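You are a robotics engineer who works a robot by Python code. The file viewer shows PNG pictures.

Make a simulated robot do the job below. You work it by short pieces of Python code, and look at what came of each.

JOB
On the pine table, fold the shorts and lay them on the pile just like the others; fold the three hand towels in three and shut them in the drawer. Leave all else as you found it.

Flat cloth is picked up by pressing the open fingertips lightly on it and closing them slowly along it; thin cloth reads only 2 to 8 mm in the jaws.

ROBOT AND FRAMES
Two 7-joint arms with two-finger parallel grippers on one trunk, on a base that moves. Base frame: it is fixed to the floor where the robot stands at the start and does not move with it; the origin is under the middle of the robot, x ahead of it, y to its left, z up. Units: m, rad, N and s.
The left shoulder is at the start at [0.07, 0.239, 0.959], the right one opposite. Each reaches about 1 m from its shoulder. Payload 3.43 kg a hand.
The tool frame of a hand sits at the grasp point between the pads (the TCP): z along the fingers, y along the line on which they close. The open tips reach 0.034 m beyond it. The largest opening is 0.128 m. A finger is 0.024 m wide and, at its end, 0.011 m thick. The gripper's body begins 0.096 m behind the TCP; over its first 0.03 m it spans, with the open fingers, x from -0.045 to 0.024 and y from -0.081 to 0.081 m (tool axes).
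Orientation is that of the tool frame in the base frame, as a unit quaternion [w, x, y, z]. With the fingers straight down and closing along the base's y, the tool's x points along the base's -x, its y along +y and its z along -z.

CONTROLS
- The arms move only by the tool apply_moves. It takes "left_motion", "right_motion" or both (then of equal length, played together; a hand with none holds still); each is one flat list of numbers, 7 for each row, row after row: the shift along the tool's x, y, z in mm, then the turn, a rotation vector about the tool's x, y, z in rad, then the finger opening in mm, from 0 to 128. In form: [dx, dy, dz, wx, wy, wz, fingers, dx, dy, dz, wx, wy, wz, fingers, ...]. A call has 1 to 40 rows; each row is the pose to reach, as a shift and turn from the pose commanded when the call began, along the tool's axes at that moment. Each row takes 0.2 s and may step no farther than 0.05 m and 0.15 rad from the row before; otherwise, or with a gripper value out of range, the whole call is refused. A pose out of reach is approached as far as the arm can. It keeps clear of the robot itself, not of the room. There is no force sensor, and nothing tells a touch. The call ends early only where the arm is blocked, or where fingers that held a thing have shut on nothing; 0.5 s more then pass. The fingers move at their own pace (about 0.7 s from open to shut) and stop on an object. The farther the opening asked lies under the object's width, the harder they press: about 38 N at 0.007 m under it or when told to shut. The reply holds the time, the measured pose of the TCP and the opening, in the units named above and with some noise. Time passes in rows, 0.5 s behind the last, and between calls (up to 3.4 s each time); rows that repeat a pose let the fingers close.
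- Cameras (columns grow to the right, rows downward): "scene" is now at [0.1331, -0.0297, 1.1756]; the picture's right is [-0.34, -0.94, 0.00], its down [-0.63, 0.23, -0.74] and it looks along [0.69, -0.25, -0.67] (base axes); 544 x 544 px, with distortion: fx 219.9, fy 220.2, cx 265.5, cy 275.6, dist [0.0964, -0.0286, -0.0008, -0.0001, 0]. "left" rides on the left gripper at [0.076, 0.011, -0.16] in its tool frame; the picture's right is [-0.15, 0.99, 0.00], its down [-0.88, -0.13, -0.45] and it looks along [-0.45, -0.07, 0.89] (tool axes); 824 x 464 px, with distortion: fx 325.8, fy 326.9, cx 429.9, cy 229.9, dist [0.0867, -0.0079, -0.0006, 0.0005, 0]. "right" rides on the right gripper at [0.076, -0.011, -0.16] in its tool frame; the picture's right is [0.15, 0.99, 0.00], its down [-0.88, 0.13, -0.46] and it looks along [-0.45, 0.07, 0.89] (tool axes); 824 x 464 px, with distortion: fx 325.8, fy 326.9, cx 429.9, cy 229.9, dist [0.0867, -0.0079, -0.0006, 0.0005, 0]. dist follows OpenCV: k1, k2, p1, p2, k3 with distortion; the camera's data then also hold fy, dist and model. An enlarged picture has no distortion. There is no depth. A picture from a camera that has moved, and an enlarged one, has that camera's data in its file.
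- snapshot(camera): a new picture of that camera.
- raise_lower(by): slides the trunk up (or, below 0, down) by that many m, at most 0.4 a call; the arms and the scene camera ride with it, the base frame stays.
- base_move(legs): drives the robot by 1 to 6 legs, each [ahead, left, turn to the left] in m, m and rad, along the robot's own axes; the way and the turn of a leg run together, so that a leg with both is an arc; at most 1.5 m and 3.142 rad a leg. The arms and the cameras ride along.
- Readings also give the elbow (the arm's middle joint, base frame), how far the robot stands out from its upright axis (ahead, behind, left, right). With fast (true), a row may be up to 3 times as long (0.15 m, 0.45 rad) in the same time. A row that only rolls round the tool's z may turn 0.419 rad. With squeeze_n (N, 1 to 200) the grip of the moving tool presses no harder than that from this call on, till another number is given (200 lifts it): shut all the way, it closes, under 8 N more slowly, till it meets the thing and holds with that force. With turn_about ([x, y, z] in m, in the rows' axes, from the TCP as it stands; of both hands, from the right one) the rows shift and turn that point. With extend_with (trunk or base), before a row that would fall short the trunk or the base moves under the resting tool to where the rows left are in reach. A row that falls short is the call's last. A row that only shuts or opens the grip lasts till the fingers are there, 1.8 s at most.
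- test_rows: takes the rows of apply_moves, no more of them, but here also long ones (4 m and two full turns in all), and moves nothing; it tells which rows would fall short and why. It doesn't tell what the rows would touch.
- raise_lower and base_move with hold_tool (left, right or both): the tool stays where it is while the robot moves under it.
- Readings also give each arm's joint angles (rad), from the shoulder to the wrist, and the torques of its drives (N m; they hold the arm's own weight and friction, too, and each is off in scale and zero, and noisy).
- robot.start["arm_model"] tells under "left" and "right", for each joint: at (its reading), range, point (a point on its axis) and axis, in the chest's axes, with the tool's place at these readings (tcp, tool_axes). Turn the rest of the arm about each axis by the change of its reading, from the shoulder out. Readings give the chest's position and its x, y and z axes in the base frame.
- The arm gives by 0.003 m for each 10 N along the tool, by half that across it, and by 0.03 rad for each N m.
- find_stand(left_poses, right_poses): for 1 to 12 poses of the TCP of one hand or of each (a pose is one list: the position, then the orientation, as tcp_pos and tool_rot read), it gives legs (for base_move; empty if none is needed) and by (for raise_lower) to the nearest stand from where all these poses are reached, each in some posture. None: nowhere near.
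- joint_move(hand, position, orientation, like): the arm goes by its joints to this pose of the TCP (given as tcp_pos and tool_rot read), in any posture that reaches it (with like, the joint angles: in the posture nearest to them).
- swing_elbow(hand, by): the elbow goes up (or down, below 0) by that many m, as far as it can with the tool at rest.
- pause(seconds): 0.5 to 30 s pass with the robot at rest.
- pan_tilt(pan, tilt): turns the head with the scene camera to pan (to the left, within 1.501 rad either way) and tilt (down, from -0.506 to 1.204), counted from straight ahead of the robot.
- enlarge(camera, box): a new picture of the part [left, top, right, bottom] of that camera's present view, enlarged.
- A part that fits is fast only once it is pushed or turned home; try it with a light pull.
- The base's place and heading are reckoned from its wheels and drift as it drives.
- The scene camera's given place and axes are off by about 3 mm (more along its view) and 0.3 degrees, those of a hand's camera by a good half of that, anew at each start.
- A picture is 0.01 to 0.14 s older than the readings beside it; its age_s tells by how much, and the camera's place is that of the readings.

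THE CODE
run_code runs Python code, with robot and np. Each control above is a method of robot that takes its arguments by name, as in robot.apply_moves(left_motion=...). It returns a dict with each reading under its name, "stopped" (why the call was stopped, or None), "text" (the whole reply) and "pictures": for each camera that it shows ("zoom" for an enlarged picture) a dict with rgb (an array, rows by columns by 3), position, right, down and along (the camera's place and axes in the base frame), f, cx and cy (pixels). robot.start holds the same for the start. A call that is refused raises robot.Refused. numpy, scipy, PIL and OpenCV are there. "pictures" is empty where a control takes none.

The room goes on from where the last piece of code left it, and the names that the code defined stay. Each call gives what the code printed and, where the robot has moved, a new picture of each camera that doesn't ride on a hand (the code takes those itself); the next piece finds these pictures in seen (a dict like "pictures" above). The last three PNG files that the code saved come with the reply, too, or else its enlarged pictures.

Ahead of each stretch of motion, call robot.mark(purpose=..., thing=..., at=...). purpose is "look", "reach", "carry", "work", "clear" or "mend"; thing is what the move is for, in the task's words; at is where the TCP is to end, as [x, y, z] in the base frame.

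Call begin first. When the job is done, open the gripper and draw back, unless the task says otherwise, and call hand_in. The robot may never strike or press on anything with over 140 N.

Request:
begin()

```text
The code runs in /workdir/runs/start0.
time_s: 0.0
left_tcp_pos: [0.6226, 0.112, 0.9062]
left_tool_rot: [0.0, 0.0, 1.0, 0.0]
left_finger_gap: 0.128
left_joint angles: [1.901, 0.457, -1.576, 1.562, 1.866, -1.71, 1.126]
left_joint torques: [31.18, -1.66, 12.06, -2.54, 0.17, 0.17, -0.1]
left_elbow: [0.447, 0.399, 1.088]
right_tcp_pos: [0.4281, -0.2991, 0.8391]
right_tool_rot: [-0.001, 0.0, 1.0, 0.0]
right_finger_gap: 0.128
right_joint angles: [1.824, 1.086, -1.485, 2.311, -1.274, 1.716, -1.892]
right_joint torques: [16.1, 0.2, 8.36, -1.43, 0.05, -0.09, 0.03]
right_elbow: [0.29, -0.603, 1.019]
trunk travel left (down, up): [-0.439, 0.501]
robot x, y, heading: [0.0016, -0.0004, 0.003]
stands out: [0.68, 0.3, 0.47, 0.67]
chest position: [0.0038, -0.0009, 0.9585]
chest axes: [[1.0, 0.0, -0.0039], [0.0, 1.0, 0.0009], [0.0039, -0.0009, 1.0]]
head pan, tilt: [-0.351, 0.735]
at 0 s; pictures: scene
```

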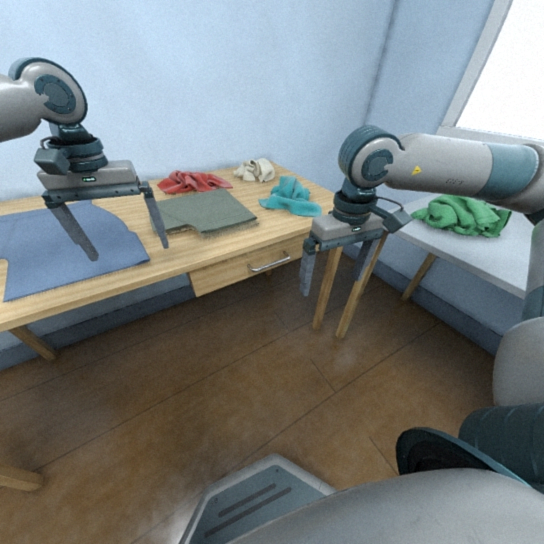

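```python
from PIL import Image
import json
print(robot.start.keys())
def sv(p,name,scale=1):
    im=Image.fromarray(p['rgb'])
    if scale!=1: im=im.resize((int(im.width*scale),int(im.height*scale)),Image.LANCZOS)
    im.save(name)
S=robot.snapshot(camera='scene')['pictures']
print({k:v for k,v in S['scene'].items() if k!='rgb'})
L=robot.snapshot(camera='left')['pictures']['left']; R=robot.snapshot(camera='right')['pictures']['right']
sv(L,'L.png');sv(R,'R.png')
Z=robot.enlarge(camera='scene',box=[0,130,340,340])['pictures']['zoom']
print({k:v for k,v in Z.items() if k!='rgb'},Z['rgb'].shape)
sv(Z,'Z.png')
print(robot.start['arm_model'])
```

```text
dict_keys(['stopped', 'text', 'time_s', 'left_tcp_pos', 'left_tool_rot', 'left_finger_gap', 'left_joint angles', 'left_joint torques', 'left_elbow', 'right_tcp_pos', 'right_tool_rot', 'right_finger_gap', 'right_joint angles', 'right_joint torques', 'right_elbow', 'trunk travel left (down, up)', 'robot x, y, heading', 'stands out', 'chest position', 'chest axes', 'head pan, tilt', 'pictures', 'arm_model'])
{'position': array([ 0.1331, -0.0297,  1.1756]), 'right': array([-3.431e-01, -9.393e-01,  5.000e-04]), 'down': array([-0.6324,  0.2306, -0.7395]), 'along': array([ 0.6945, -0.254 , -0.6731]), 'f': 219.9, 'cx': 265.5, 'cy': 275.6, 'fy': 220.2, 'dist': array([ 0.0964, -0.0286, -0.0008, -0.0001,  0.    ]), 'model': 'radial', 'age_s': 0.037}
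{'position': array([ 0.1331, -0.0297,  1.1756]), 'right': array([-3.431e-01, -9.393e-01,  5.000e-04]), 'down': array([-0.6324,  0.2306, -0.7395]), 'along': array([ 0.6945, -0.254 , -0.6731]), 'f': 373.9, 'cx': 418.9, 'cy': 336.6, 'age_s': 0.037} (544, 544, 3)
{'left': {'at': [1.90136, 0.45693, -1.57638, 1.56277, 1.86558, -1.7099, 1.12574], 'range': [[-1.15192, 2.96706], [-0.40143, 2.56563], [-2.56563, 2.56563], [0.03491, 2.51327], [-2.86234, 2.86234], [-2.00713, 2.00713], [-3.00197, 3.00197]], 'point': [[0.0662, 0.1642, 0.0005], [0.0662, 0.2403, 0.0004], [0.1752, 0.297, 0.0382], [0.443, 0.4002, 0.131], [0.5164, 0.3185, 0.156], [0.6138, 0.114, 0.1886], [0.6142, 0.1139, 0.1336]], 'axis': [[0.0, -1.0, 0.0009], [-0.3283, 0.0009, 0.9446], [-0.8477, -0.4415, -0.2942], [0.326, 0.0042, -0.9454], [-0.4254, 0.8937, -0.1427], [-0.9025, -0.4305, -0.0057], [-0.007, 0.0013, 1.0]], 'slides': [False, False, False, False, False, False, False], 'tcp': [0.6154, 0.1137, -0.0474], 'tool_axes': [[-1.0, 0.0, -0.007], [0.0, 1.0, -0.0013], [0.007, -0.0013, -1.0]]}, 'right': {'at': [1.82422, 1.08594, -1.48528, 2.31012, -1.27496, 1.71653, -1.89106], 'range': [[-1.15192, 2.96706], [-0.40143, 2.56563], [-2.56563, 2.56563], [0.03491, 2.51327], [-2.86234, 2.86234], [-2.00713, 2.00713], [-3.00197, 3.00197]], 'point': [[0.0662, -0.1624, 0.0008], [0.0662, -0.2386, 0.0008], [0.1242, -0.3523, 0.0162], [0.2864, -0.6024, 0.062], [0.349, -0.5123, 0.0873], [0.42, -0.2973, 0.1208], [0.4203, -0.2974, 0.0658]], 'axis': [[0.0, -1.0, 0.0009], [0.2545, -0.0009, -0.9671], [0.4507, -0.8847, 0.1194], [-0.3266, -0.0389, 0.9443], [0.3102, 0.9394, 0.146], [-0.9492, 0.3145, -0.0066], [0.0065, -0.0012, -1.0]], 'slides': [False, False, False, False, False, False, False], 'tcp': [0.4215, -0.2976, -0.1152], 'tool_axes': [[-1.0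, -0.0004, -0.0065], [-0.0004, 1.0, -0.0012], [0.0065, -0.0012, -1.0]]}}
at 0 s; pictures: L.png, R.png, Z.png
```

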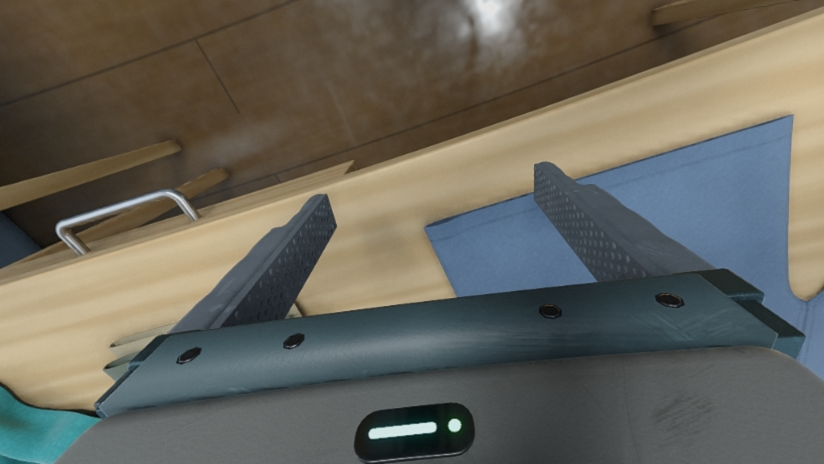

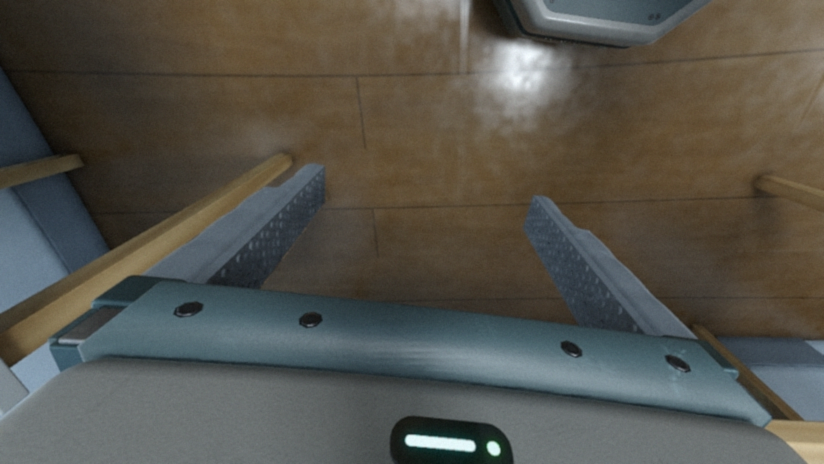

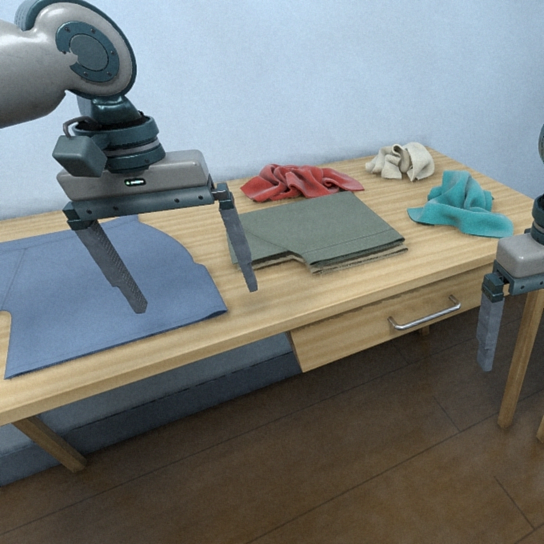

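```python
Z=robot.enlarge(camera='scene',box=[150,170,270,260])['pictures']['zoom']; sv(Z,'Z1.png',1.6)
Z=robot.enlarge(camera='scene',box=[210,140,350,260])['pictures']['zoom']; sv(Z,'Z2.png',1.6)
S0=S['scene']
robot.mark(purpose='look',thing='shorts on the pine table',at=[0.6226,0.112,0.9062])
r=robot.pan_tilt(pan=0.25,tilt=0.65)
print(r['text'])
```

```text
time_s: 1.4
left_tcp_pos: [0.6227, 0.1115, 0.9063]
left_tool_rot: [-0.001, 0.0, 1.0, 0.001]
left_finger_gap: 0.128
left_joint angles: [1.902, 0.456, -1.576, 1.56, 1.866, -1.71, 1.126]
left_joint torques: [31.03, -1.2, 11.77, -1.63, 0.19, 0.08, 0.01]
left_elbow: [0.448, 0.398, 1.088]
right_tcp_pos: [0.4283, -0.2991, 0.839]
right_tool_rot: [-0.001, 0.0, 1.0, 0.001]
right_finger_gap: 0.128
right_joint angles: [1.824, 1.086, -1.485, 2.309, -1.274, 1.716, -1.892]
right_joint torques: [16.37, -0.39, 8.21, -1.19, 0.03, -0.08, 0.04]
right_elbow: [0.29, -0.603, 1.019]
trunk travel left (down, up): [-0.439, 0.501]
robot x, y, heading: [0.0016, -0.0004, 0.003]
stands out: [0.68, 0.3, 0.47, 0.67]
chest position: [0.0038, -0.0009, 0.9585]
chest axes: [[1.0, 0.0, -0.0039], [0.0, 1.0, 0.0009], [0.0039, -0.0009, 1.0]]
head pan, tilt: [0.25, 0.649]
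at 1 s; pictures: scene, Z1.png, Z2.png
```

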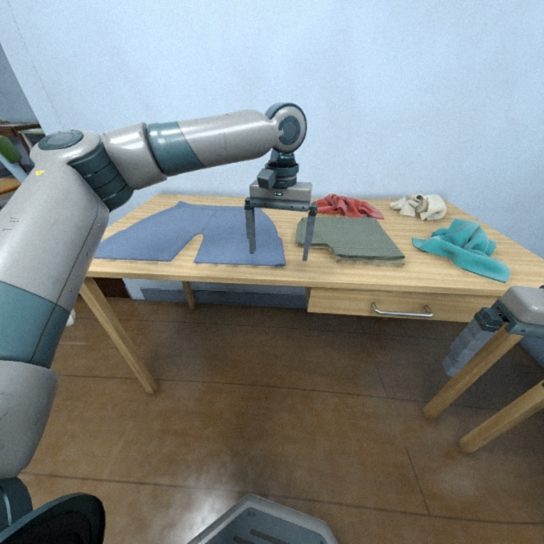

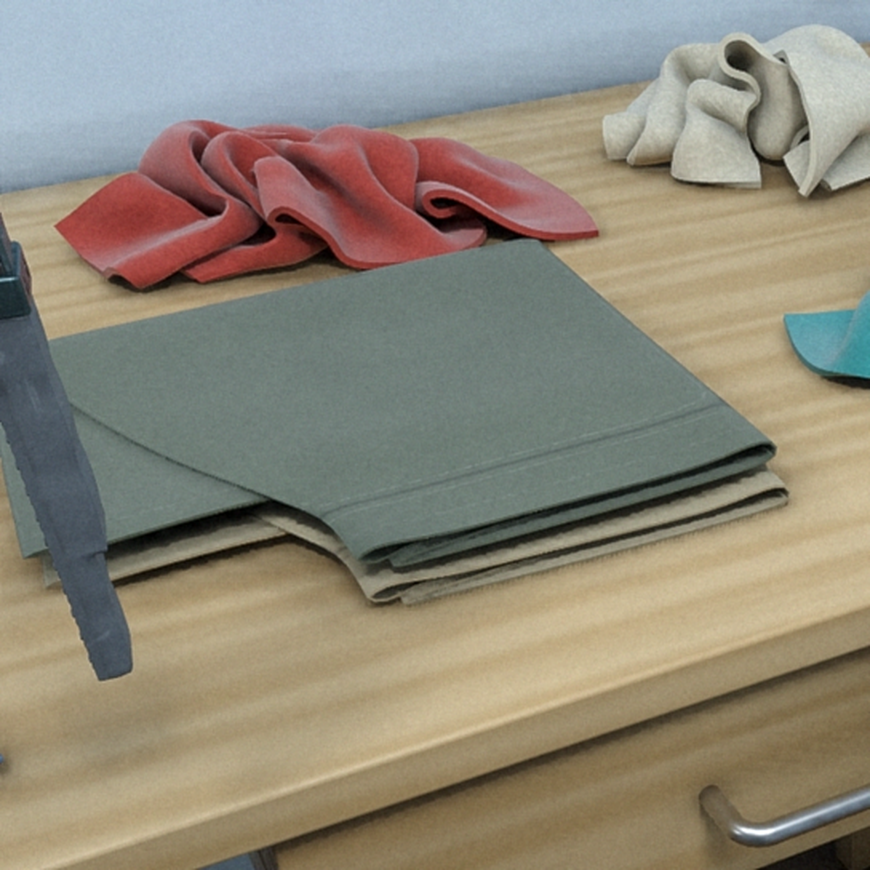

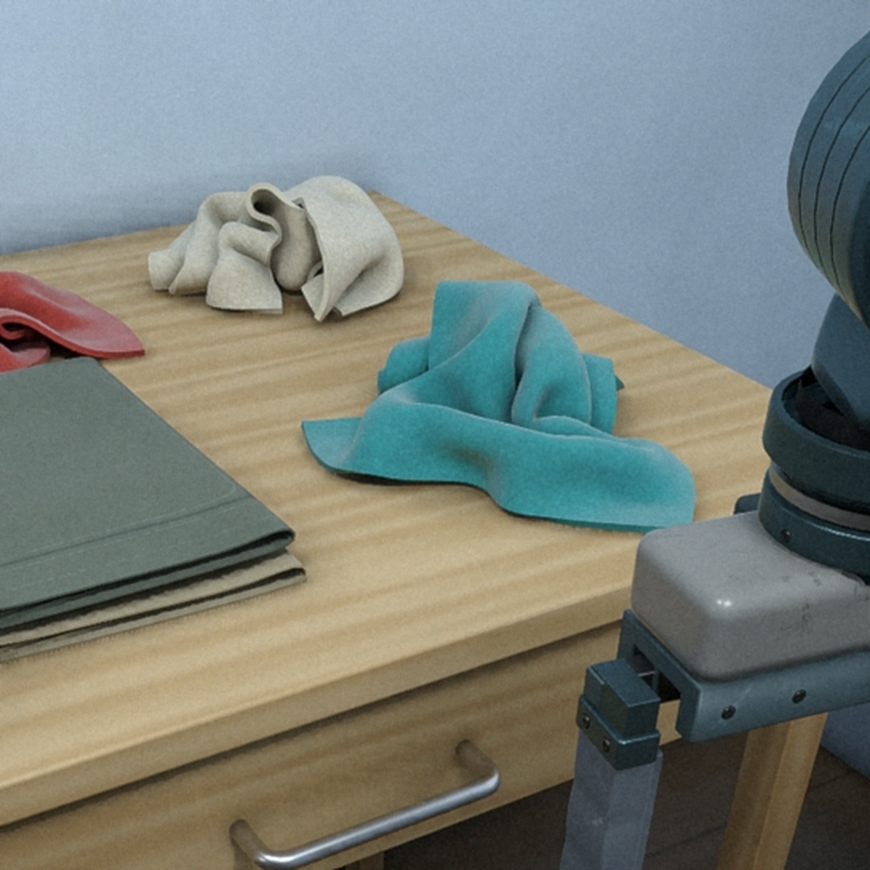

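```python
import cv2
from scipy.spatial.transform import Rotation as Rot
np.set_printoptions(precision=4,suppress=True)
def KD(p):
    K=np.array([[p['f'],0,p['cx']],[0,p.get('fy',p['f']),p['cy']],[0,0,1.]])
    D=np.array(p.get('dist',np.zeros(5)),float)
    return K,D
def Rc(p):
    M=np.stack([p['right'],p['down'],p['along']],1).astype(float)
    u,s,vt=np.linalg.svd(M); return u@vt
def ray(p,uv):
    K,D=KD(p)
    n=cv2.undistortPointsIter(np.array(uv,float).reshape(-1,1,2),K,D,None,None,(3,50,1e-9)).reshape(-1,2)
    d=np.c_[n,np.ones(len(n))]@Rc(p).T
    return d/np.linalg.norm(d,axis=1,keepdims=True)
def onz(p,uv,z):
    d=ray(p,uv); o=np.array(p['position']); t=(z-o[2])/d[:,2]
    return o+t[:,None]*d
def proj(p,X):
    K,D=KD(p); Xc=(np.array(X,float).reshape(-1,3)-p['position'])@Rc(p)
    return cv2.projectPoints(Xc,np.zeros(3),np.zeros(3),K,D)[0].reshape(-1,2)
def tri(obs):
    A=np.zeros((3,3));b=np.zeros(3);L=[]
    for p,uv in obs:
        d=ray(p,[uv])[0];o=np.array(p['position']);M=np.eye(3)-np.outer(d,d);A+=M;b+=M@o;L.append((M,o))
    X=np.linalg.solve(A,b)
    return X,[round(float(np.linalg.norm(M@(X-o))),4) for M,o in L]
S1=seen['scene']
ZA=robot.enlarge(camera='scene',box=[70,150,310,330])['pictures']['zoom']; sv(ZA,'Z1.png',1.6)
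ZB=robot.enlarge(camera='scene',box=[280,150,544,340])['pictures']['zoom']; sv(ZB,'Z2.png',1.6)
L0=robot.snapshot(camera='left')['pictures']['left']; sv(L0,'L.png',1.6)
```

```text
at 1 s; pictures: Z1.png, Z2.png, L.png
```

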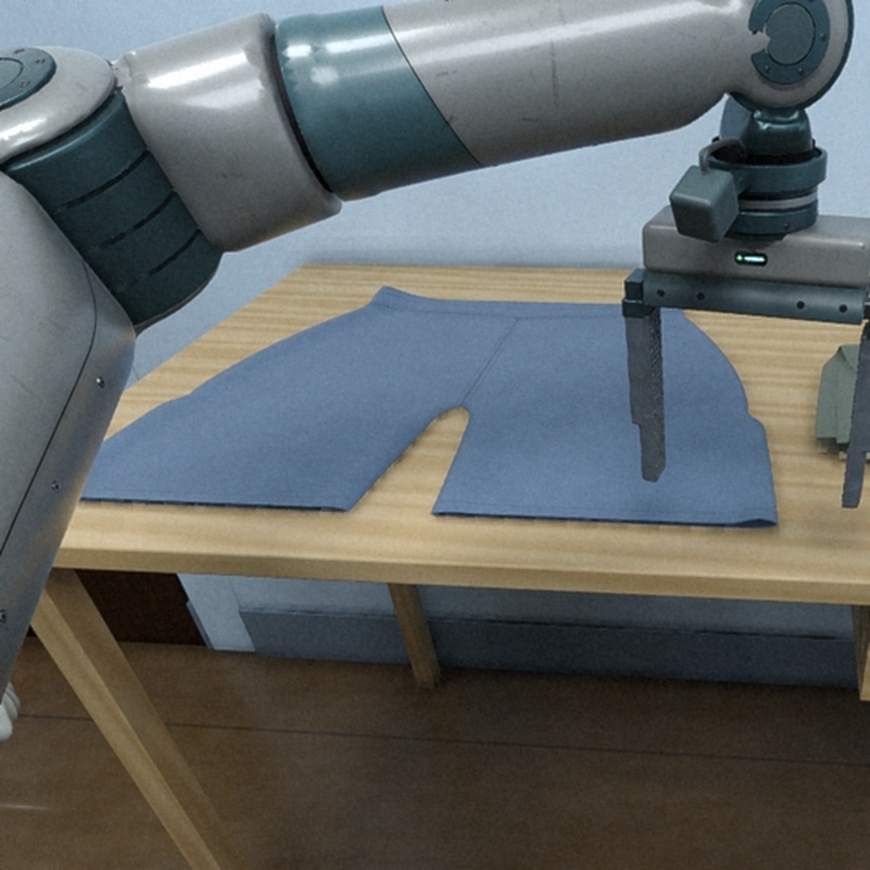

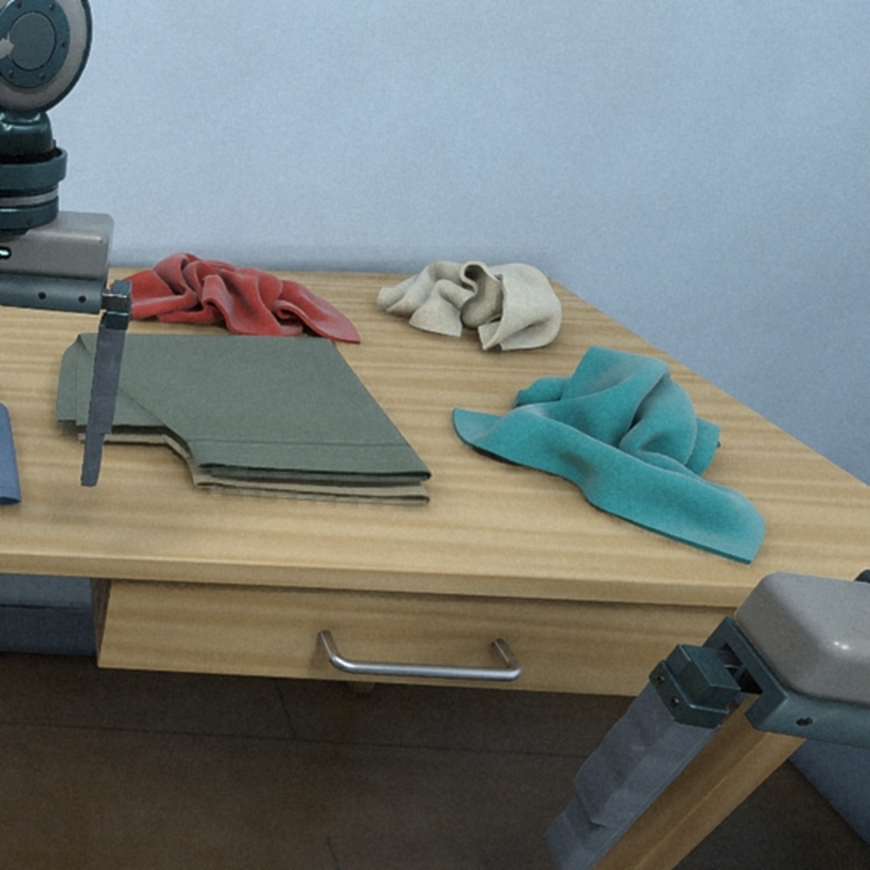

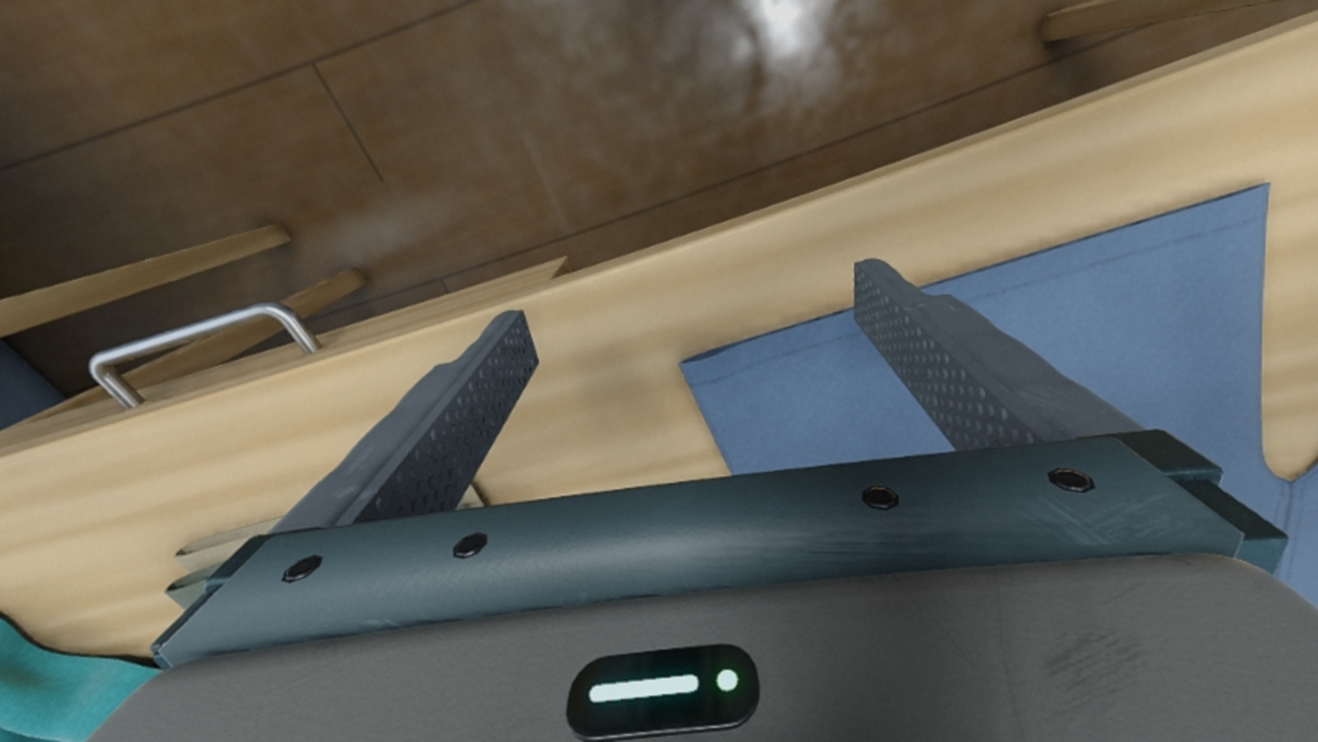

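```python
k=1/1.6
def q(u,v,s=1.6): return ((u+.5)/s-.5,(v+.5)/s-.5)
print('hem R outer',tri([(ZA,q(777,525)),(L0,q(680,362))]))
print('hem R inner',tri([(ZA,q(433,514)),(L0,q(1269,183))]))
print('crotch',tri([(ZA,q(462,407)),(L0,q(1288,481))]))
print('handle L root',tri([(ZB,q(325,636)),(L0,q(312,350))]))
print('handle R root',tri([(ZB,q(499,645)),(L0,q(134,405))]))
print('drawer bl',tri([(ZB,q(99,666)),(L0,q(567,257))]))
for z in (0.74,0.75,0.76,0.78,0.80):
    print(z,onz(ZA,[q(60,548),q(860,585),q(303,265),q(120,400)],z).tolist(),onz(ZB,[q(0,553),q(740,590),q(545,275),q(868,487)],z).tolist())
```

```text
hem R outer (array([0.6731, 0.0987, 0.8096]), [0.001, 0.001])
hem R inner (array([0.6264, 0.3702, 0.8057]), [0.0003, 0.0003])
crotch (array([0.8021, 0.4341, 0.8057]), [0.0015, 0.0015])
handle L root (array([ 0.6701, -0.1644,  0.7204]), [0.0012, 0.0012])
handle R root (array([ 0.6946, -0.302 ,  0.7198]), [0.0012, 0.0012])
drawer bl (array([0.6409, 0.014 , 0.6686]), [0.0012, 0.0012])
0.74 [[0.5802383959373743, 0.7295273484183521, 0.74], [0.7031367876876875, 0.028342243363514485, 0.74], [1.321372842516659, 1.0021751646644554, 0.74], [0.838292329289953, 0.9083823563132003, 0.74]] [[0.6897771879834357, 0.11515002522674955, 0.74], [0.7949278860861563, -0.5074379944632984, 0.74], [1.6344886655615234, -0.6108250995323926, 0.74], [1.0109482523921145, -0.7160189361798736, 0.74]]
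0.75 [[0.5702713967064559, 0.7135186026875245, 0.75], [0.6903949320162562, 0.028165177584252476, 0.75], [1.2946721687185858, 0.9800104510797982, 0.75], [0.8224988696085362, 0.8883353399141668, 0.75]] [[0.6773369715015338, 0.11301297340406385, 0.75], [0.7801135287575007, -0.4955179674941564, 0.75], [1.600718318630805, -0.5965707509315258, 0.75], [0.9912564878314437, -0.6993894727303392, 0.75]]
0.76 [[0.5603043974755375, 0.697509856956697, 0.76], [0.6776530763448251, 0.027988111804990463, 0.76], [1.2679714949205128, 0.9578457374951413, 0.76], [0.8067054099271194, 0.8682883235151331, 0.76]] [[0.6648967550196319, 0.11087592158137816, 0.76], [0.7652991714288451, -0.4835979405250144, 0.76], [1.5669479717000865, -0.5823164023306591, 0.76], [0.9715647232707726, -0.6827600092808049, 0.76]]
0.78 [[0.5403703990137009, 0.6654923654950419, 0.78], [0.6521693650019628, 0.02763398024646644, 0.78], [1.2145701473243664, 0.9135163103258275, 0.78], [0.7751184905642855, 0.8281942907170656, 0.78]] [[0.640016322055828, 0.10660181793600676, 0.78], [0.7356704567715339, -0.4597578865867304, 0.78], [1.4994072778386494, -0.5538077051289253, 0.78], [0.9321811941494309, -0.6495010823817364, 0.78]]
0.8 [[0.520436400551864, 0.6334748740333868, 0.8], [0.6266856536591002, 0.027279848687942417, 0.8], [1.16116879972822, 0.8691868831565136, 0.8], [0.7435315712014519, 0.7881002579189984, 0.8]] [[0.6151358890920242, 0.10232771429063538, 0.8], [0.7060417421142227, -0.4359178326484464, 0.8], [1.4318665839772122, -0.5252990079271915, 0.8], [0.892797665028089, -0.6162421554826677, 0.8]]
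at 1 s; pictures: none, as the robot has not moved
```

```python
TH=0.172
def Rz(a): return np.array([[np.cos(a),-np.sin(a),0],[np.sin(a),np.cos(a),0],[0,0,1.]])
def toT(X): return np.array(X,float)@Rz(TH)
def toB(X): return np.array(X,float)@Rz(TH).T
print('feet S0',toT(onz(S0,[(317,326),(340,336),(405,298),(50,357),(35,484)],0)))
print('feet S1',toT(onz(S1,[(152,390),(192,306),(428,415),(466,449)],0)))
print('white table',toT(onz(S0,[(392,228),(520,292),(440,195)],0.78)))
for z in (0.1,0.2,0.3): print('base',onz(S1,[(250,495),(325,525),(195,535)],z))
def topview(pics,z,u0,u1,v0,v1,res=0.001,grid=0.05,T=None):
    us=np.arange(u1,u0,-res); vs=np.arange(v1,v0,-res)
    U,V=np.meshgrid(us,vs,indexing='ij')
    X=toB(np.stack([U,V,np.full_like(U,z)],-1).reshape(-1,3))
    out=np.zeros(U.shape+(3,),np.uint8)
    for p in pics:
        Xc=(X-p['position'])@Rc(p); K,D=KD(p)
        x=Xc[:,0]/Xc[:,2];y=Xc[:,1]/Xc[:,2];r2=x*x+y*y
        f=1+D[0]*r2+D[1]*r2*r2
        xd=x*f+2*D[2]*x*y+D[3]*(r2+2*x*x); yd=y*f+D[2]*(r2+2*y*y)+2*D[3]*x*y
        mx=(K[0,0]*xd+K[0,2]).reshape(U.shape).astype(np.float32);my=(K[1,1]*yd+K[1,2]).reshape(U.shape).astype(np.float32)
        h,w=p['rgb'].shape[:2]
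        ok=(mx>=0)&(mx<w-1)&(my>=0)&(my<h-1)&(Xc[:,2].reshape(U.shape)>0)&(r2.reshape(U.shape)<3.2)
        im=cv2.remap(p['rgb'],mx,my,cv2.INTER_CUBIC)
        out[ok]=im[ok]
    if grid:
        ov=out.copy()
        for u in np.arange(np.ceil(u0/grid-1e-6)*grid,u1,grid):
            r=int(round((u1-u)/res)); cv2.line(ov,(0,r),(out.shape[1],r),(255,255,255),1)
        for v in np.arange(np.ceil(v0/grid-1e-6)*grid,v1,grid):
            c=int(round((v1-v)/res)); cv2.line(ov,(c,0),(c,out.shape[0]),(255,255,255),1)
        out=cv2.addWeighted(out,0.78,ov,0.22,0)
        for u in np.arange(np.ceil(u0/grid-1e-6)*grid,u1,grid):
            r=int(round((u1-u)/res)); cv2.putText(out,'%.2f'%u,(2,r+4),0,0.4,(255,255,0),1)
        for v in np.arange(np.ceil(v0/grid-1e-6)*grid,v1,grid):
            c=int(round((v1-v)/res)); cv2.putText(out,'%.2f'%v,(c-16,12),0,0.4,(255,255,0),1)
    return out
Image.fromarray(topview([S1,ZA,ZB],0.803,0.55,1.42,-0.85,0.8,0.00125,0.1)).save('T.png')
```

```text
feet S0 [[ 0.6751 -0.743   0.    ]
 [ 0.553  -0.8165  0.    ]
 [ 0.5622 -1.4208  0.    ]
 [ 1.2586  0.6353  0.    ]
 [ 0.6706  0.6291  0.    ]]
feet S1 [[ 0.6699  0.6265  0.    ]
 [ 1.2685  0.6345  0.    ]
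 [ 0.6676 -0.7234  0.    ]
 [ 0.5498 -0.8139  0.    ]]
white table [[ 0.4962 -0.757   0.78  ]
 [ 0.1598 -0.7511  0.78  ]
 [ 0.5704 -1.1345  0.78  ]]
base [[ 0.2978  0.1179  0.1   ]
 [ 0.2945 -0.1326  0.1   ]
 [ 0.1744  0.257   0.1   ]]
base [[ 0.2831  0.1089  0.2   ]
 [ 0.2801 -0.1184  0.2   ]
 [ 0.1711  0.2352  0.2   ]]
base [[ 0.2684  0.0999  0.3   ]
 [ 0.2657 -0.1043  0.3   ]
 [ 0.1678  0.2133  0.3   ]]
at 1 s; pictures: T.png
```

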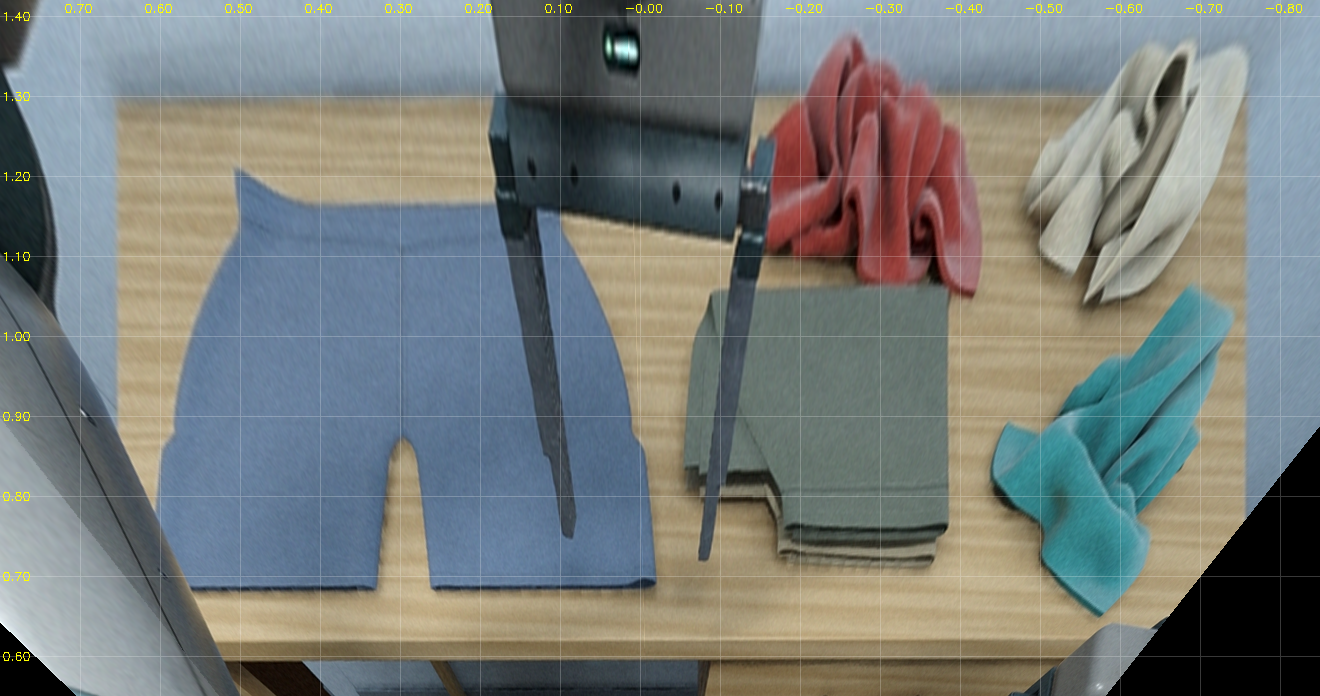

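```python
ST={}
def upd(r):
    for k,v in r.items():
        if k not in('pictures','text'): ST[k]=v
    return r
upd(r)
def leg_to(xy,h):
    x,y,a=ST['robot x, y, heading']; d=Rz(-a)[:2,:2]@(np.array(xy[:2])-[x,y]); t=h-a
    if abs(t)<1e-4: return [float(d[0]),float(d[1]),0.0]
    M=np.array([[np.sin(t),-(1-np.cos(t))],[1-np.cos(t),np.sin(t)]])/t
    w=np.linalg.solve(M,d); return [float(w[0]),float(w[1]),float(t)]
tgt=toB([0.40,0.25,0]); lg=leg_to(tgt,TH); print(tgt,lg)
robot.mark(purpose='reach',thing='shorts',at=toB([1.02,0.36,1.2]).tolist())
upd(robot.raise_lower(by=0.28))
r=upd(robot.base_move(legs=[lg])); print(r['stopped'])
r=upd(robot.pan_tilt(pan=-0.15,tilt=1.0)); print(r['text'])
print(toT(list(ST['robot x, y, heading'][:2])+[0]))
```

```text
[0.3513 0.3148 0.    ] [0.376361732892724, 0.28374362800627556, 0.16899999999999998]
None
time_s: 10.1
left_tcp_pos: [0.9499, 0.5342, 1.1862]
left_tool_rot: [-0.001, -0.087, 0.996, 0.001]
left_finger_gap: 0.128
left_joint angles: [1.902, 0.457, -1.576, 1.564, 1.868, -1.71, 1.126]
left_joint torques: [31.78, -2.04, 12.18, -2.23, 0.19, 0.17, -0.05]
left_elbow: [0.727, 0.786, 1.368]
right_tcp_pos: [0.8298, 0.0953, 1.1191]
right_tool_rot: [-0.001, -0.088, 0.996, 0.001]
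right_finger_gap: 0.128
right_joint angles: [1.829, 1.087, -1.491, 2.313, -1.272, 1.714, -1.89]
right_joint torques: [16.4, -0.3, 8.22, -1.38, 0.04, -0.09, 0.02]
right_elbow: [0.746, -0.228, 1.3]
trunk travel left (down, up): [-0.719, 0.221]
robot x, y, heading: [0.3522, 0.3152, 0.175]
stands out: [0.68, 0.3, 0.47, 0.68]
chest position: [0.3608, 0.315, 1.2385]
chest axes: [[0.9847, 0.1744, -0.0039], [-0.1744, 0.9847, 0.0009], [0.004, -0.0002, 1.0]]
head pan, tilt: [-0.152, 1.0]
[0.401  0.2503 0.    ]
at 10 s; pictures: scene
```

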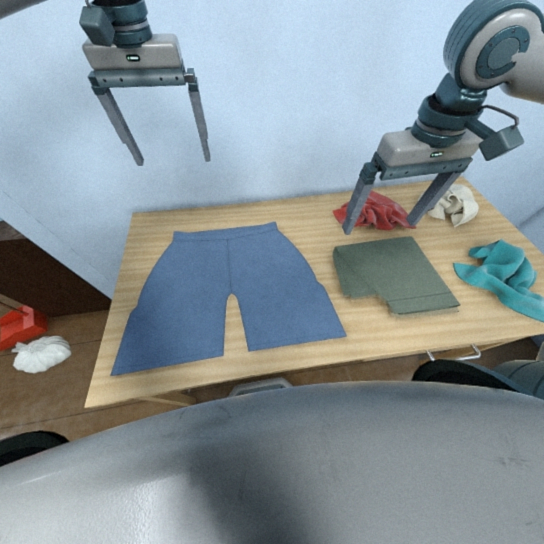

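```python
S2=seen['scene']
def zoom(box,cam='scene'): return robot.enlarge(camera=cam,box=[int(b) for b in box])['pictures']['zoom']
ZS=zoom([90,170,370,420]); ZP=zoom([320,205,470,345])
sv(ZP,'Z1.png',1.8); sv(ZS,'Z2.png',1.8)
Image.fromarray(topview([S2,ZS,ZP],0.803,0.58,1.34,-0.5,0.7,0.0009,0.05)).save('T.png')
```

```text
at 10 s; pictures: Z1.png, Z2.png, T.png
```

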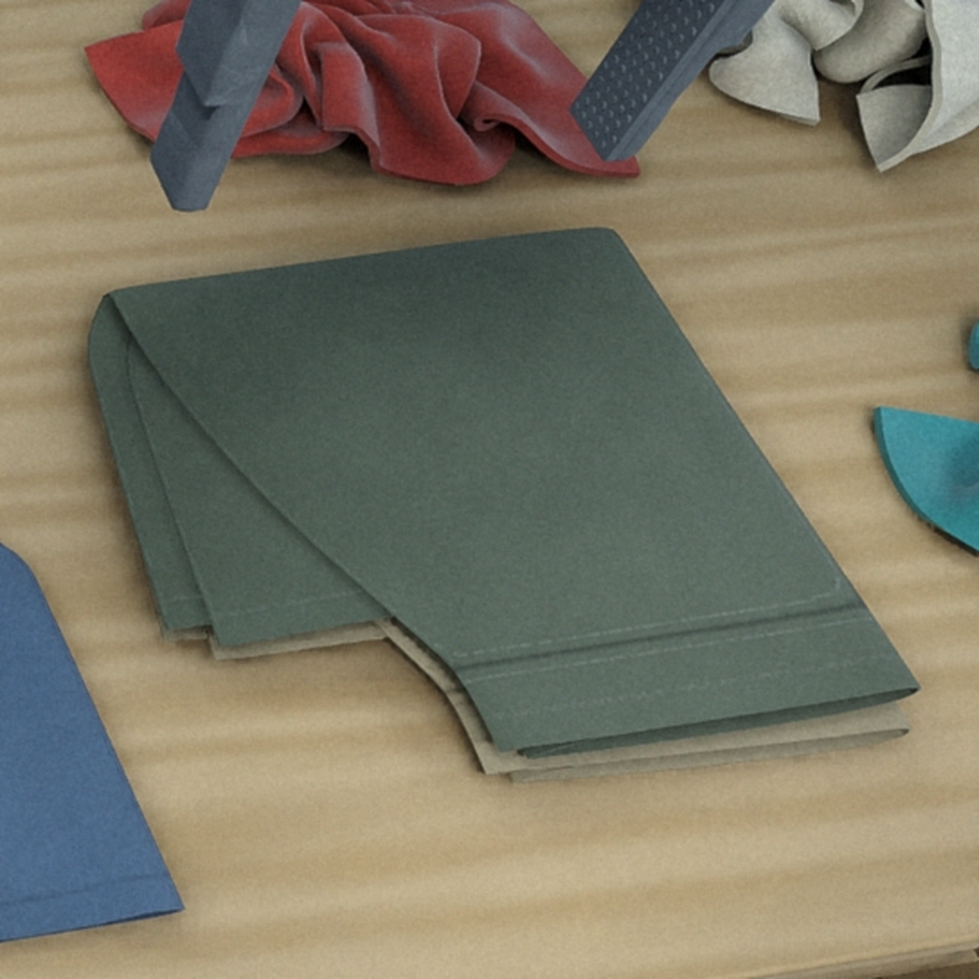

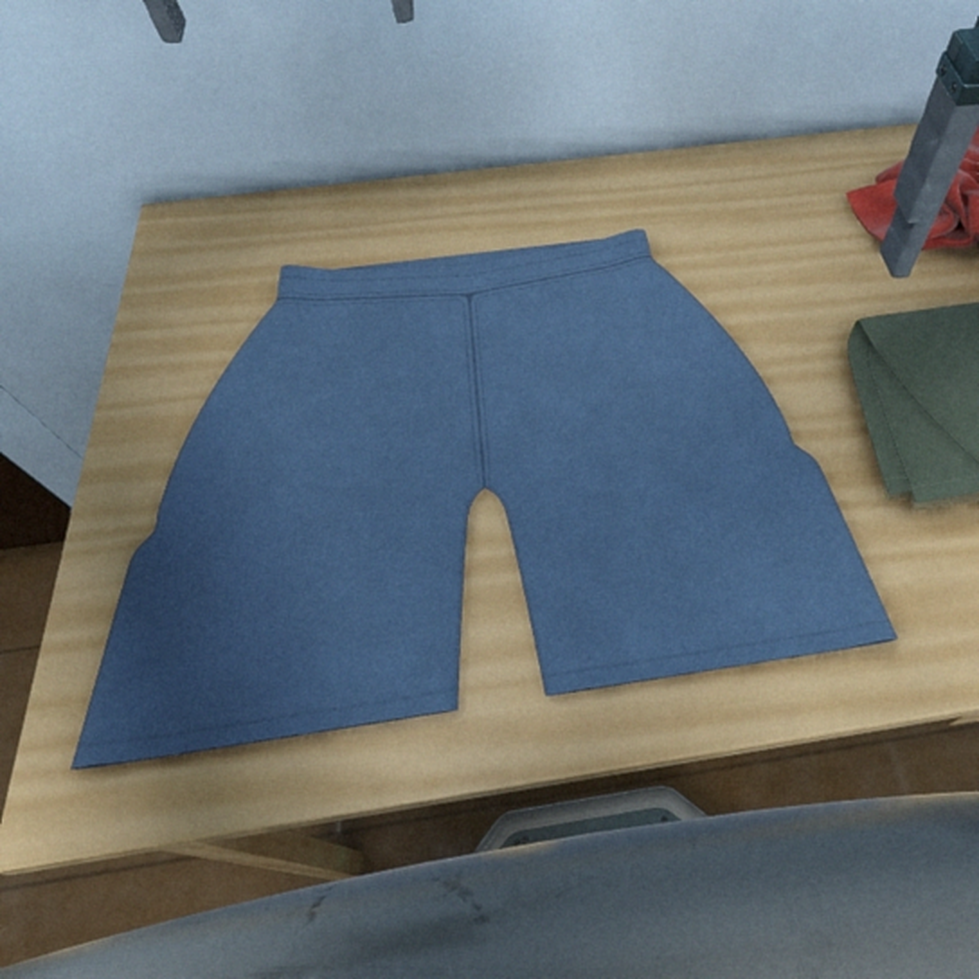

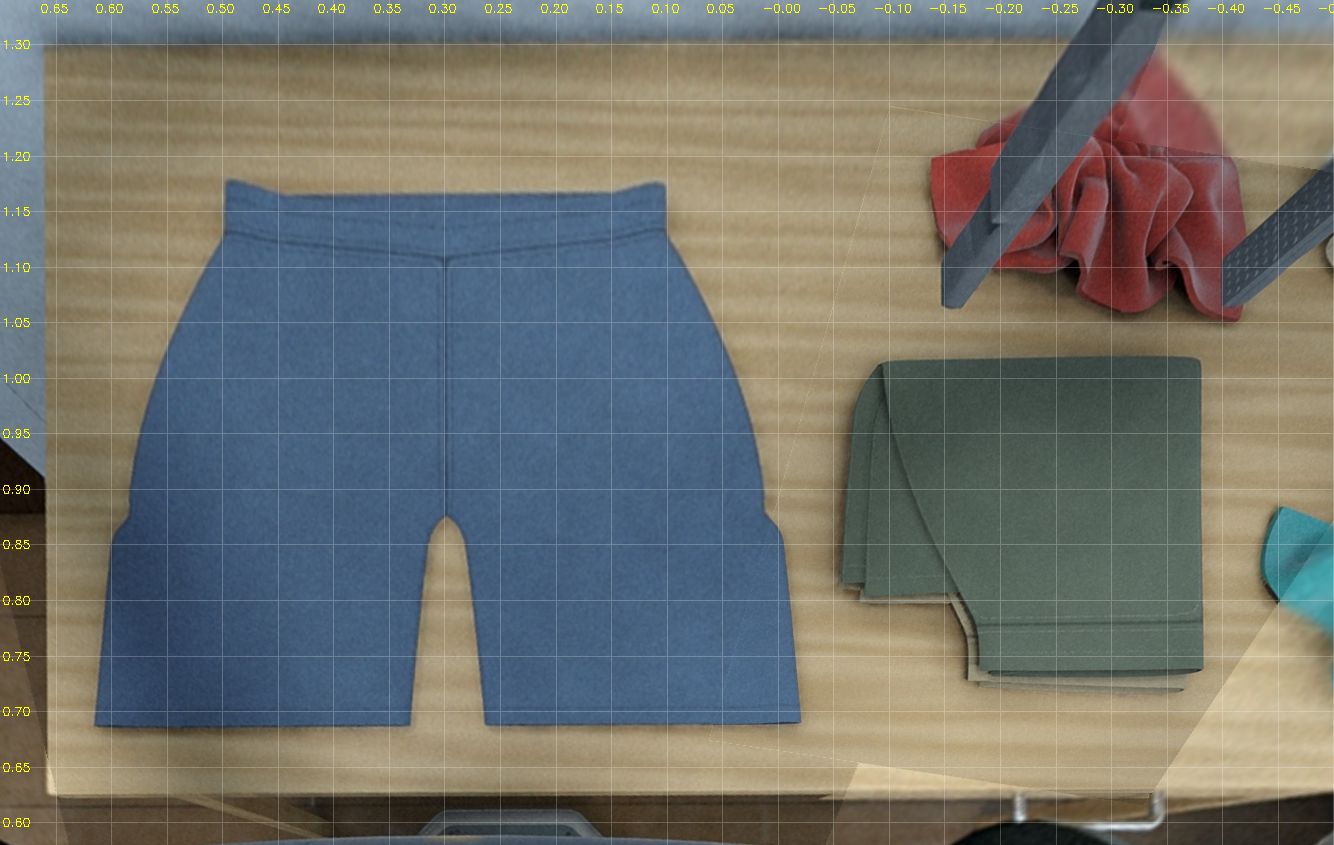

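```python
def snap(c): return robot.snapshot(camera=c)['pictures'][c]
L1=snap('left');R1=snap('right'); sv(L1,'L.png',1.6); sv(R1,'R.png',1.6)
print(toT(L1['position']),toT(R1['position']),toT(S2['position']))
s=1.8
print('pile waist right corner',toT(tri([(ZP,q(918,689,s)),(ZB,q(431,474))])[0]))
print('pile waist left corner',toT(tri([(ZP,q(497,750,s)),(ZB,q(196,463))])[0]))
print('pile bottom waist right',toT(tri([(ZP,q(909,733,s)),(ZB,q(429,499))])[0]))
print('pile far right',toT(tri([(ZP,q(612,230,s)),(ZB,q(331,338))])[0]))
print('pile far left',toT(tri([(ZP,q(108,294,s)),(ZB,q(80,335))])[0]))
print('table far left',toT(tri([(ZS,q(141,205,s)),(ZA,q(303,265))])[0]))
print('hem R out',toT(tri([(ZS,q(897,638,s)),(ZA,q(777,525))])[0]))
print('hem R in',toT(tri([(ZS,q(546,695,s)),(ZA,q(433,514))])[0]))
print('waist L',toT(tri([(ZS,q(282,266,s)),(ZA,q(384,287))])[0]))
```

```text
[0.9524 0.3743 1.346 ] [ 0.7578 -0.0596  1.2791] [0.5291 0.2384 1.4351]
pile waist right corner [ 0.7319 -0.3652  0.8207]
pile waist left corner [ 0.7315 -0.1687  0.8228]
pile bottom waist right [ 0.7181 -0.3641  0.8046]
pile far right [ 0.9976 -0.3582  0.828 ]
pile far left [ 0.9969 -0.083   0.8244]
table far left [1.3071 0.6664 0.7951]
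hem R out [ 0.6908 -0.0197  0.8029]
hem R in [0.6894 0.2628 0.7995]
waist L [1.1657 0.4886 0.816 ]
at 10 s; pictures: L.png, R.png
```

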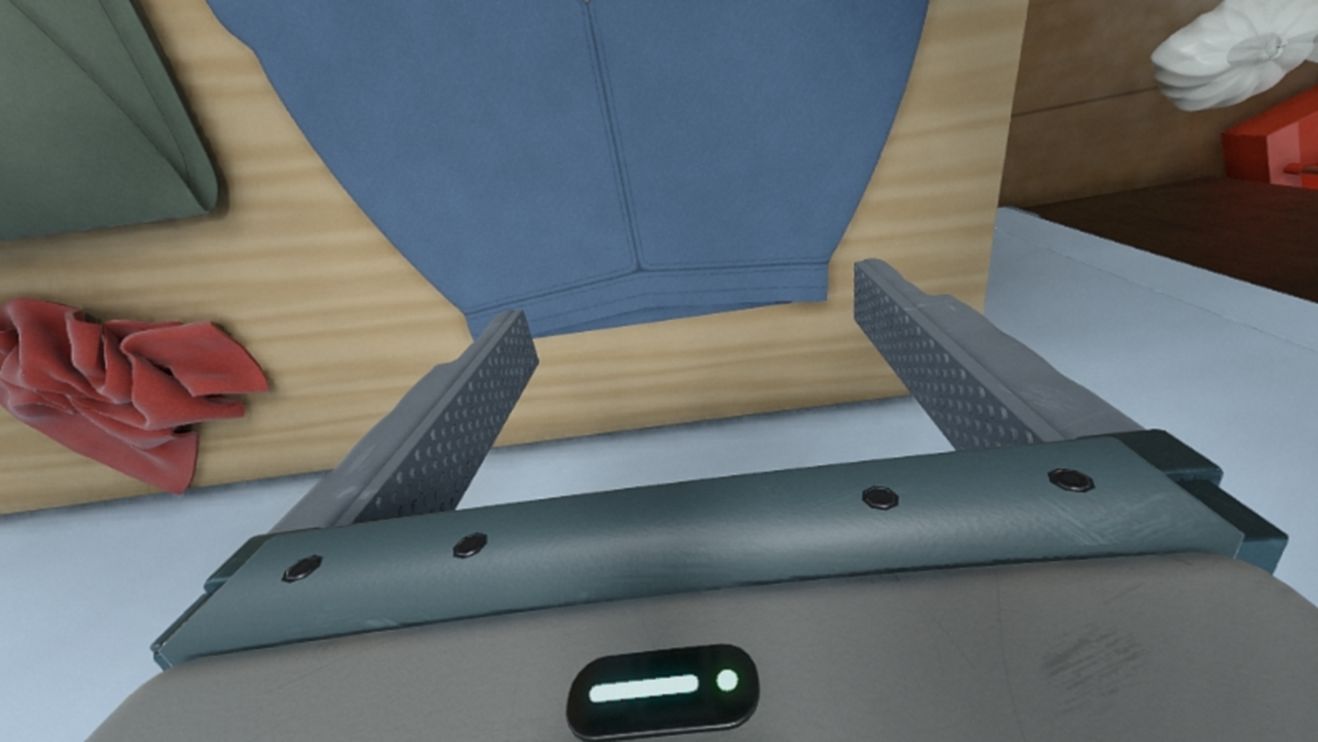

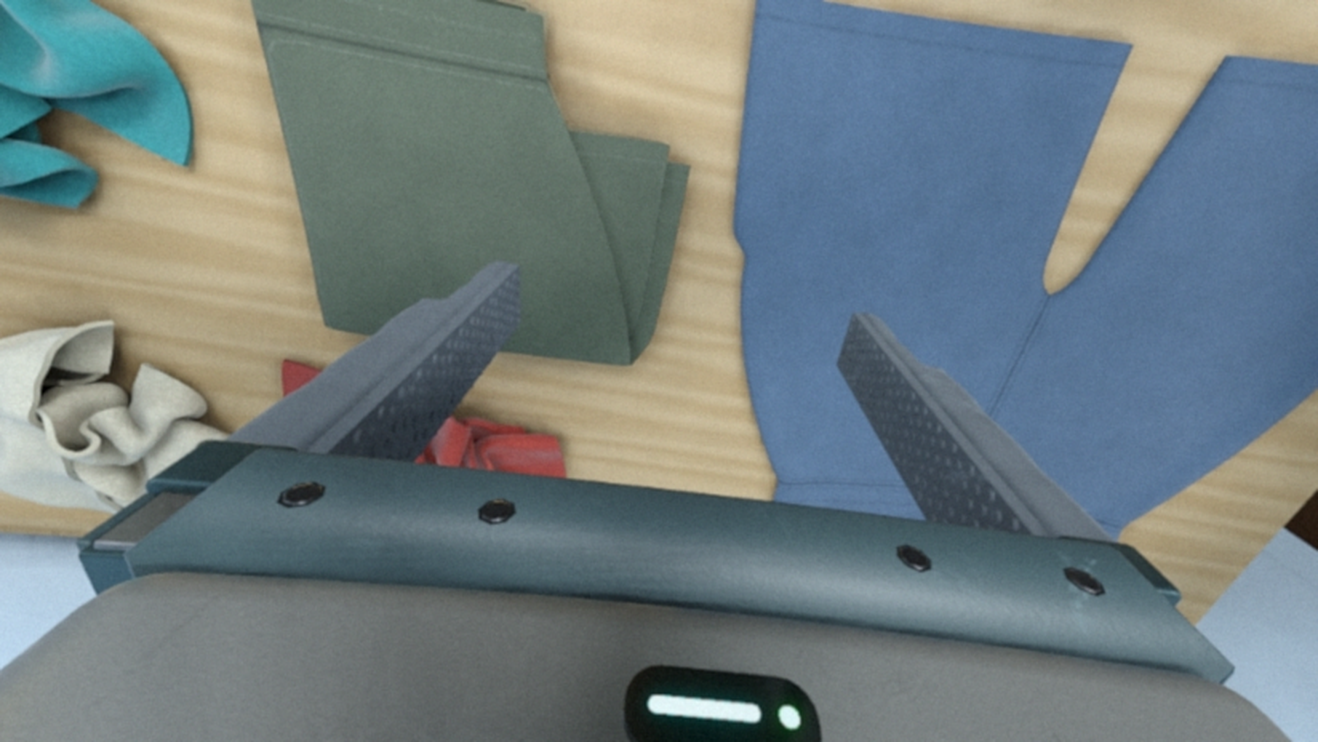

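```python
def tT(obs):
    X,e=tri(obs); return toT(X),e
print('hemR in',tT([(ZS,q(546,695,1.8)),(R1,q(1132,45))]))
print('hemL in',tT([(ZS,q(458,709,1.8)),(R1,q(1225,56))]))
print('crotch',tT([(ZS,q(485,488,1.8)),(R1,q(1052,293)),(L1,q(587,1))]))
print('band mid',tT([(ZS,q(470,294,1.8)),(L1,q(637,269))]))
print('waist L',tT([(ZS,q(282,266,1.8)),(L1,q(826,300))]))
print('notch R',tT([(ZS,q(794,443,1.8)),(L1,q(255,52)),(R1,q(744,253))]))
print('red corner',tT([(ZP,q(85,47,1.8)),(L1,q(272,391))]))
print('pile hem',tT([(ZP,q(218,645,1.8)),(R1,q(668,145))]),tT([(ZP,q(164,630,1.8)),(R1,q(690,166))]))
print('pile farL',tT([(ZP,q(108,294,1.8)),(R1,q(631,363)),(L1,q(208,210))]))
print('pile farR',tT([(ZP,q(612,230,1.8)),(R1,q(326,325))]))

from scipy.spatial.transform import Slerp
from scipy.interpolate import PchipInterpolator
def qR(qq): return Rot.from_quat([qq[1],qq[2],qq[3],qq[0]])
def Rq(R):
    x,y,z,w=R.as_quat(); return [float(w),float(x),float(y),float(z)]
RT=Rot.from_rotvec([0,0,TH])
R0=Rot.from_matrix(np.array([[-1,0,0],[0,1,0],[0,0,-1.]]))
def ori(yaw=0,pitch=0,roll=0):
    # table frame, deg. yaw about up; pitch>0: wrist leans toward the camera side (tool +x); roll>0: wrist leans to tool -y
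    return Rot.from_euler('z',yaw,degrees=True)*Rot.from_euler('y',-pitch,degrees=True)*Rot.from_euler('x',roll,degrees=True)*R0
def meas(h):
    return toT(ST[h+'_tcp_pos']),RT.inv()*qR(ST[h+'_tool_rot'])
CMD={}
def sync(h=None):
    for k in ([h] if h else ['left','right']):
        p,R=meas(k); g=CMD[k][2] if k in CMD else ST[k+'_finger_gap']*1000
        CMD[k]=(p,R,g)
sync()
def path(h,wps,ns):
    # wps: list of (pos,R,gap) (None keeps), ns rows per segment; smooth through the points
    P=[CMD[h][0]];Rs=[CMD[h][1]];G=[CMD[h][2]]
    for p,R,g in wps:
        P.append(P[-1] if p is None else np.array(p,float));Rs.append(Rs[-1] if R is None else R);G.append(G[-1] if g is None else g)
    t=np.r_[0,np.cumsum(ns)];tt=np.arange(1,t[-1]+1)
    pp=PchipInterpolator(t,np.array(P))(tt) if len(t)>2 else np.array(P[0])+np.outer(tt/t[-1],P[1]-P[0])
    rr=Slerp(t,Rot.concatenate(Rs))(tt); gg=np.interp(tt,t,G)
    return [(pp[i],rr[i],float(gg[i])) for i in range(len(tt))]
def rows(h,pl):
    p0,Ra,_=CMD[h];out=[]
    for p,R,g in pl:
        out+=list(Ra.inv().apply(p-p0)*1000)+list((Ra.inv()*R).as_rotvec())+[g]
    return [round(float(x),4) for x in out]
def steps(h,pl):
    a=[CMD[h]]+pl
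    return round(max(np.linalg.norm(a[i+1][0]-a[i][0]) for i in range(len(pl))),4),round(max((a[i][1].inv()*a[i+1][1]).magnitude() for i in range(len(pl))),3)
def show():
    for h in('left','right'):
        p,R=meas(h)
        print(h,'pos',p,'err mm',np.round((p-CMD[h][0])*1000,1),'rot err %.3f'%(R.inv()*CMD[h][1]).magnitude(),'gap',ST[h+'_finger_gap'],'elbow',toT(ST[h+'_elbow']).round(2),'\n   q',ST[h+'_joint angles'],'tq',ST[h+'_joint torques'])
    print('t',ST['time_s'],'base',toT(list(ST['robot x, y, heading'][:2])+[0])[:2],round(ST['robot x, y, heading'][2]-TH,3),'chest z',ST['chest position'][2])
def go(left=None,right=None,test=False,quiet=False,**kw):
    a={}
    for h,pl in(('left',left),('right',right)):
        if pl: a[h+'_motion']=rows(h,pl)
    if test:
        for h,pl in(('left',left),('right',right)):
            if pl: print(h,len(pl),'max steps',steps(h,pl))
        r=robot.test_rows(**a); print(r['text']); return r
    r=upd(robot.apply_moves(**a,**kw))
    for h,pl in(('left',left),('right',right)):
        if pl: CMD[h]=pl[-1]
    if r['stopped']:
        print('STOPPED',r['stopped']); print(r['text'])
    else:
        extra=[l for l in r['text'].split('\n') if l.split(':')[0] not in r]
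        if extra: print(extra)
    if not quiet: show()
    return r
def mark(purpose,thing,at): robot.mark(purpose=purpose,thing=thing,at=[float(x) for x in toB(at)])
print(ori(0,30).apply([0,0,-1]),ori(0,0,30).apply([0,0,-1]))
ZT=0.798; TIP=0.034
pl=path('left',[([0.80,0.10,1.0],ori(),70),([0.705,0.01,0.84],None,50),([0.705,0.10,1.0],None,0),([0.705,0.30,1.1],None,0),([0.705,0.5,1.0],ori(0,0,-10),0),([0.705,0.585,0.86],ori(0,0,-25),0)],[9,6,5,6,6,6])
pr=path('right',[([1.05,0.03,1.0],ori(),70),([1.145,0.125,0.84],None,50),([1.145,0.18,0.96],None,0),([1.145,0.30,1.01],ori(0,15),0),([1.145,0.42,0.96],ori(0,30),0),([1.145,0.475,0.85],ori(0,35),0)],[9,6,5,6,6,6])
go(pl,pr,test=True);
```

```text
hemR in (array([0.6866, 0.2622, 0.8027]), [0.0019, 0.0019])
hemL in (array([0.6863, 0.3301, 0.8025]), [0.0017, 0.0017])
crotch (array([0.8737, 0.2989, 0.8018]), [0.0025, 0.0027, 0.0013])
band mid (array([1.1   , 0.2984, 0.8108]), [0.0008, 0.0008])
waist L (array([1.1589, 0.4902, 0.8208]), [0.0012, 0.0012])
notch R (array([0.8771, 0.0119, 0.8013]), [0.0038, 0.0013, 0.0039])
red corner (array([ 1.1833, -0.13  ,  0.8149]), [0.0017, 0.0017])
pile hem (array([ 0.7949, -0.0687,  0.8227]), [0.0021, 0.0021]) (array([ 0.8075, -0.0492,  0.8187]), [0.0018, 0.0018])
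pile farL (array([ 0.9916, -0.0795,  0.8251]), [0.0033, 0.0024, 0.0017])
pile farR (array([ 0.9868, -0.3453,  0.8383]), [0.0018, 0.0018])
[-0.5    0.     0.866] [ 0.    -0.5    0.866]
left 38 max steps (np.float64(0.051), 0.044)
right 38 max steps (np.float64(0.0448), 0.044)
left hand would fall short: row 27, 28, 29, 30, 31, 32, 33, 34, 35, 36, 37, 38 (row 27: joint 4 at its end (1 is at the shoulder); short by 0.033 m and 0.035 rad; another posture of the arm reaches the last pose; with extend_with the robot looks for a place from which the rows are in reach)
at 10 s; pictures: scene
```

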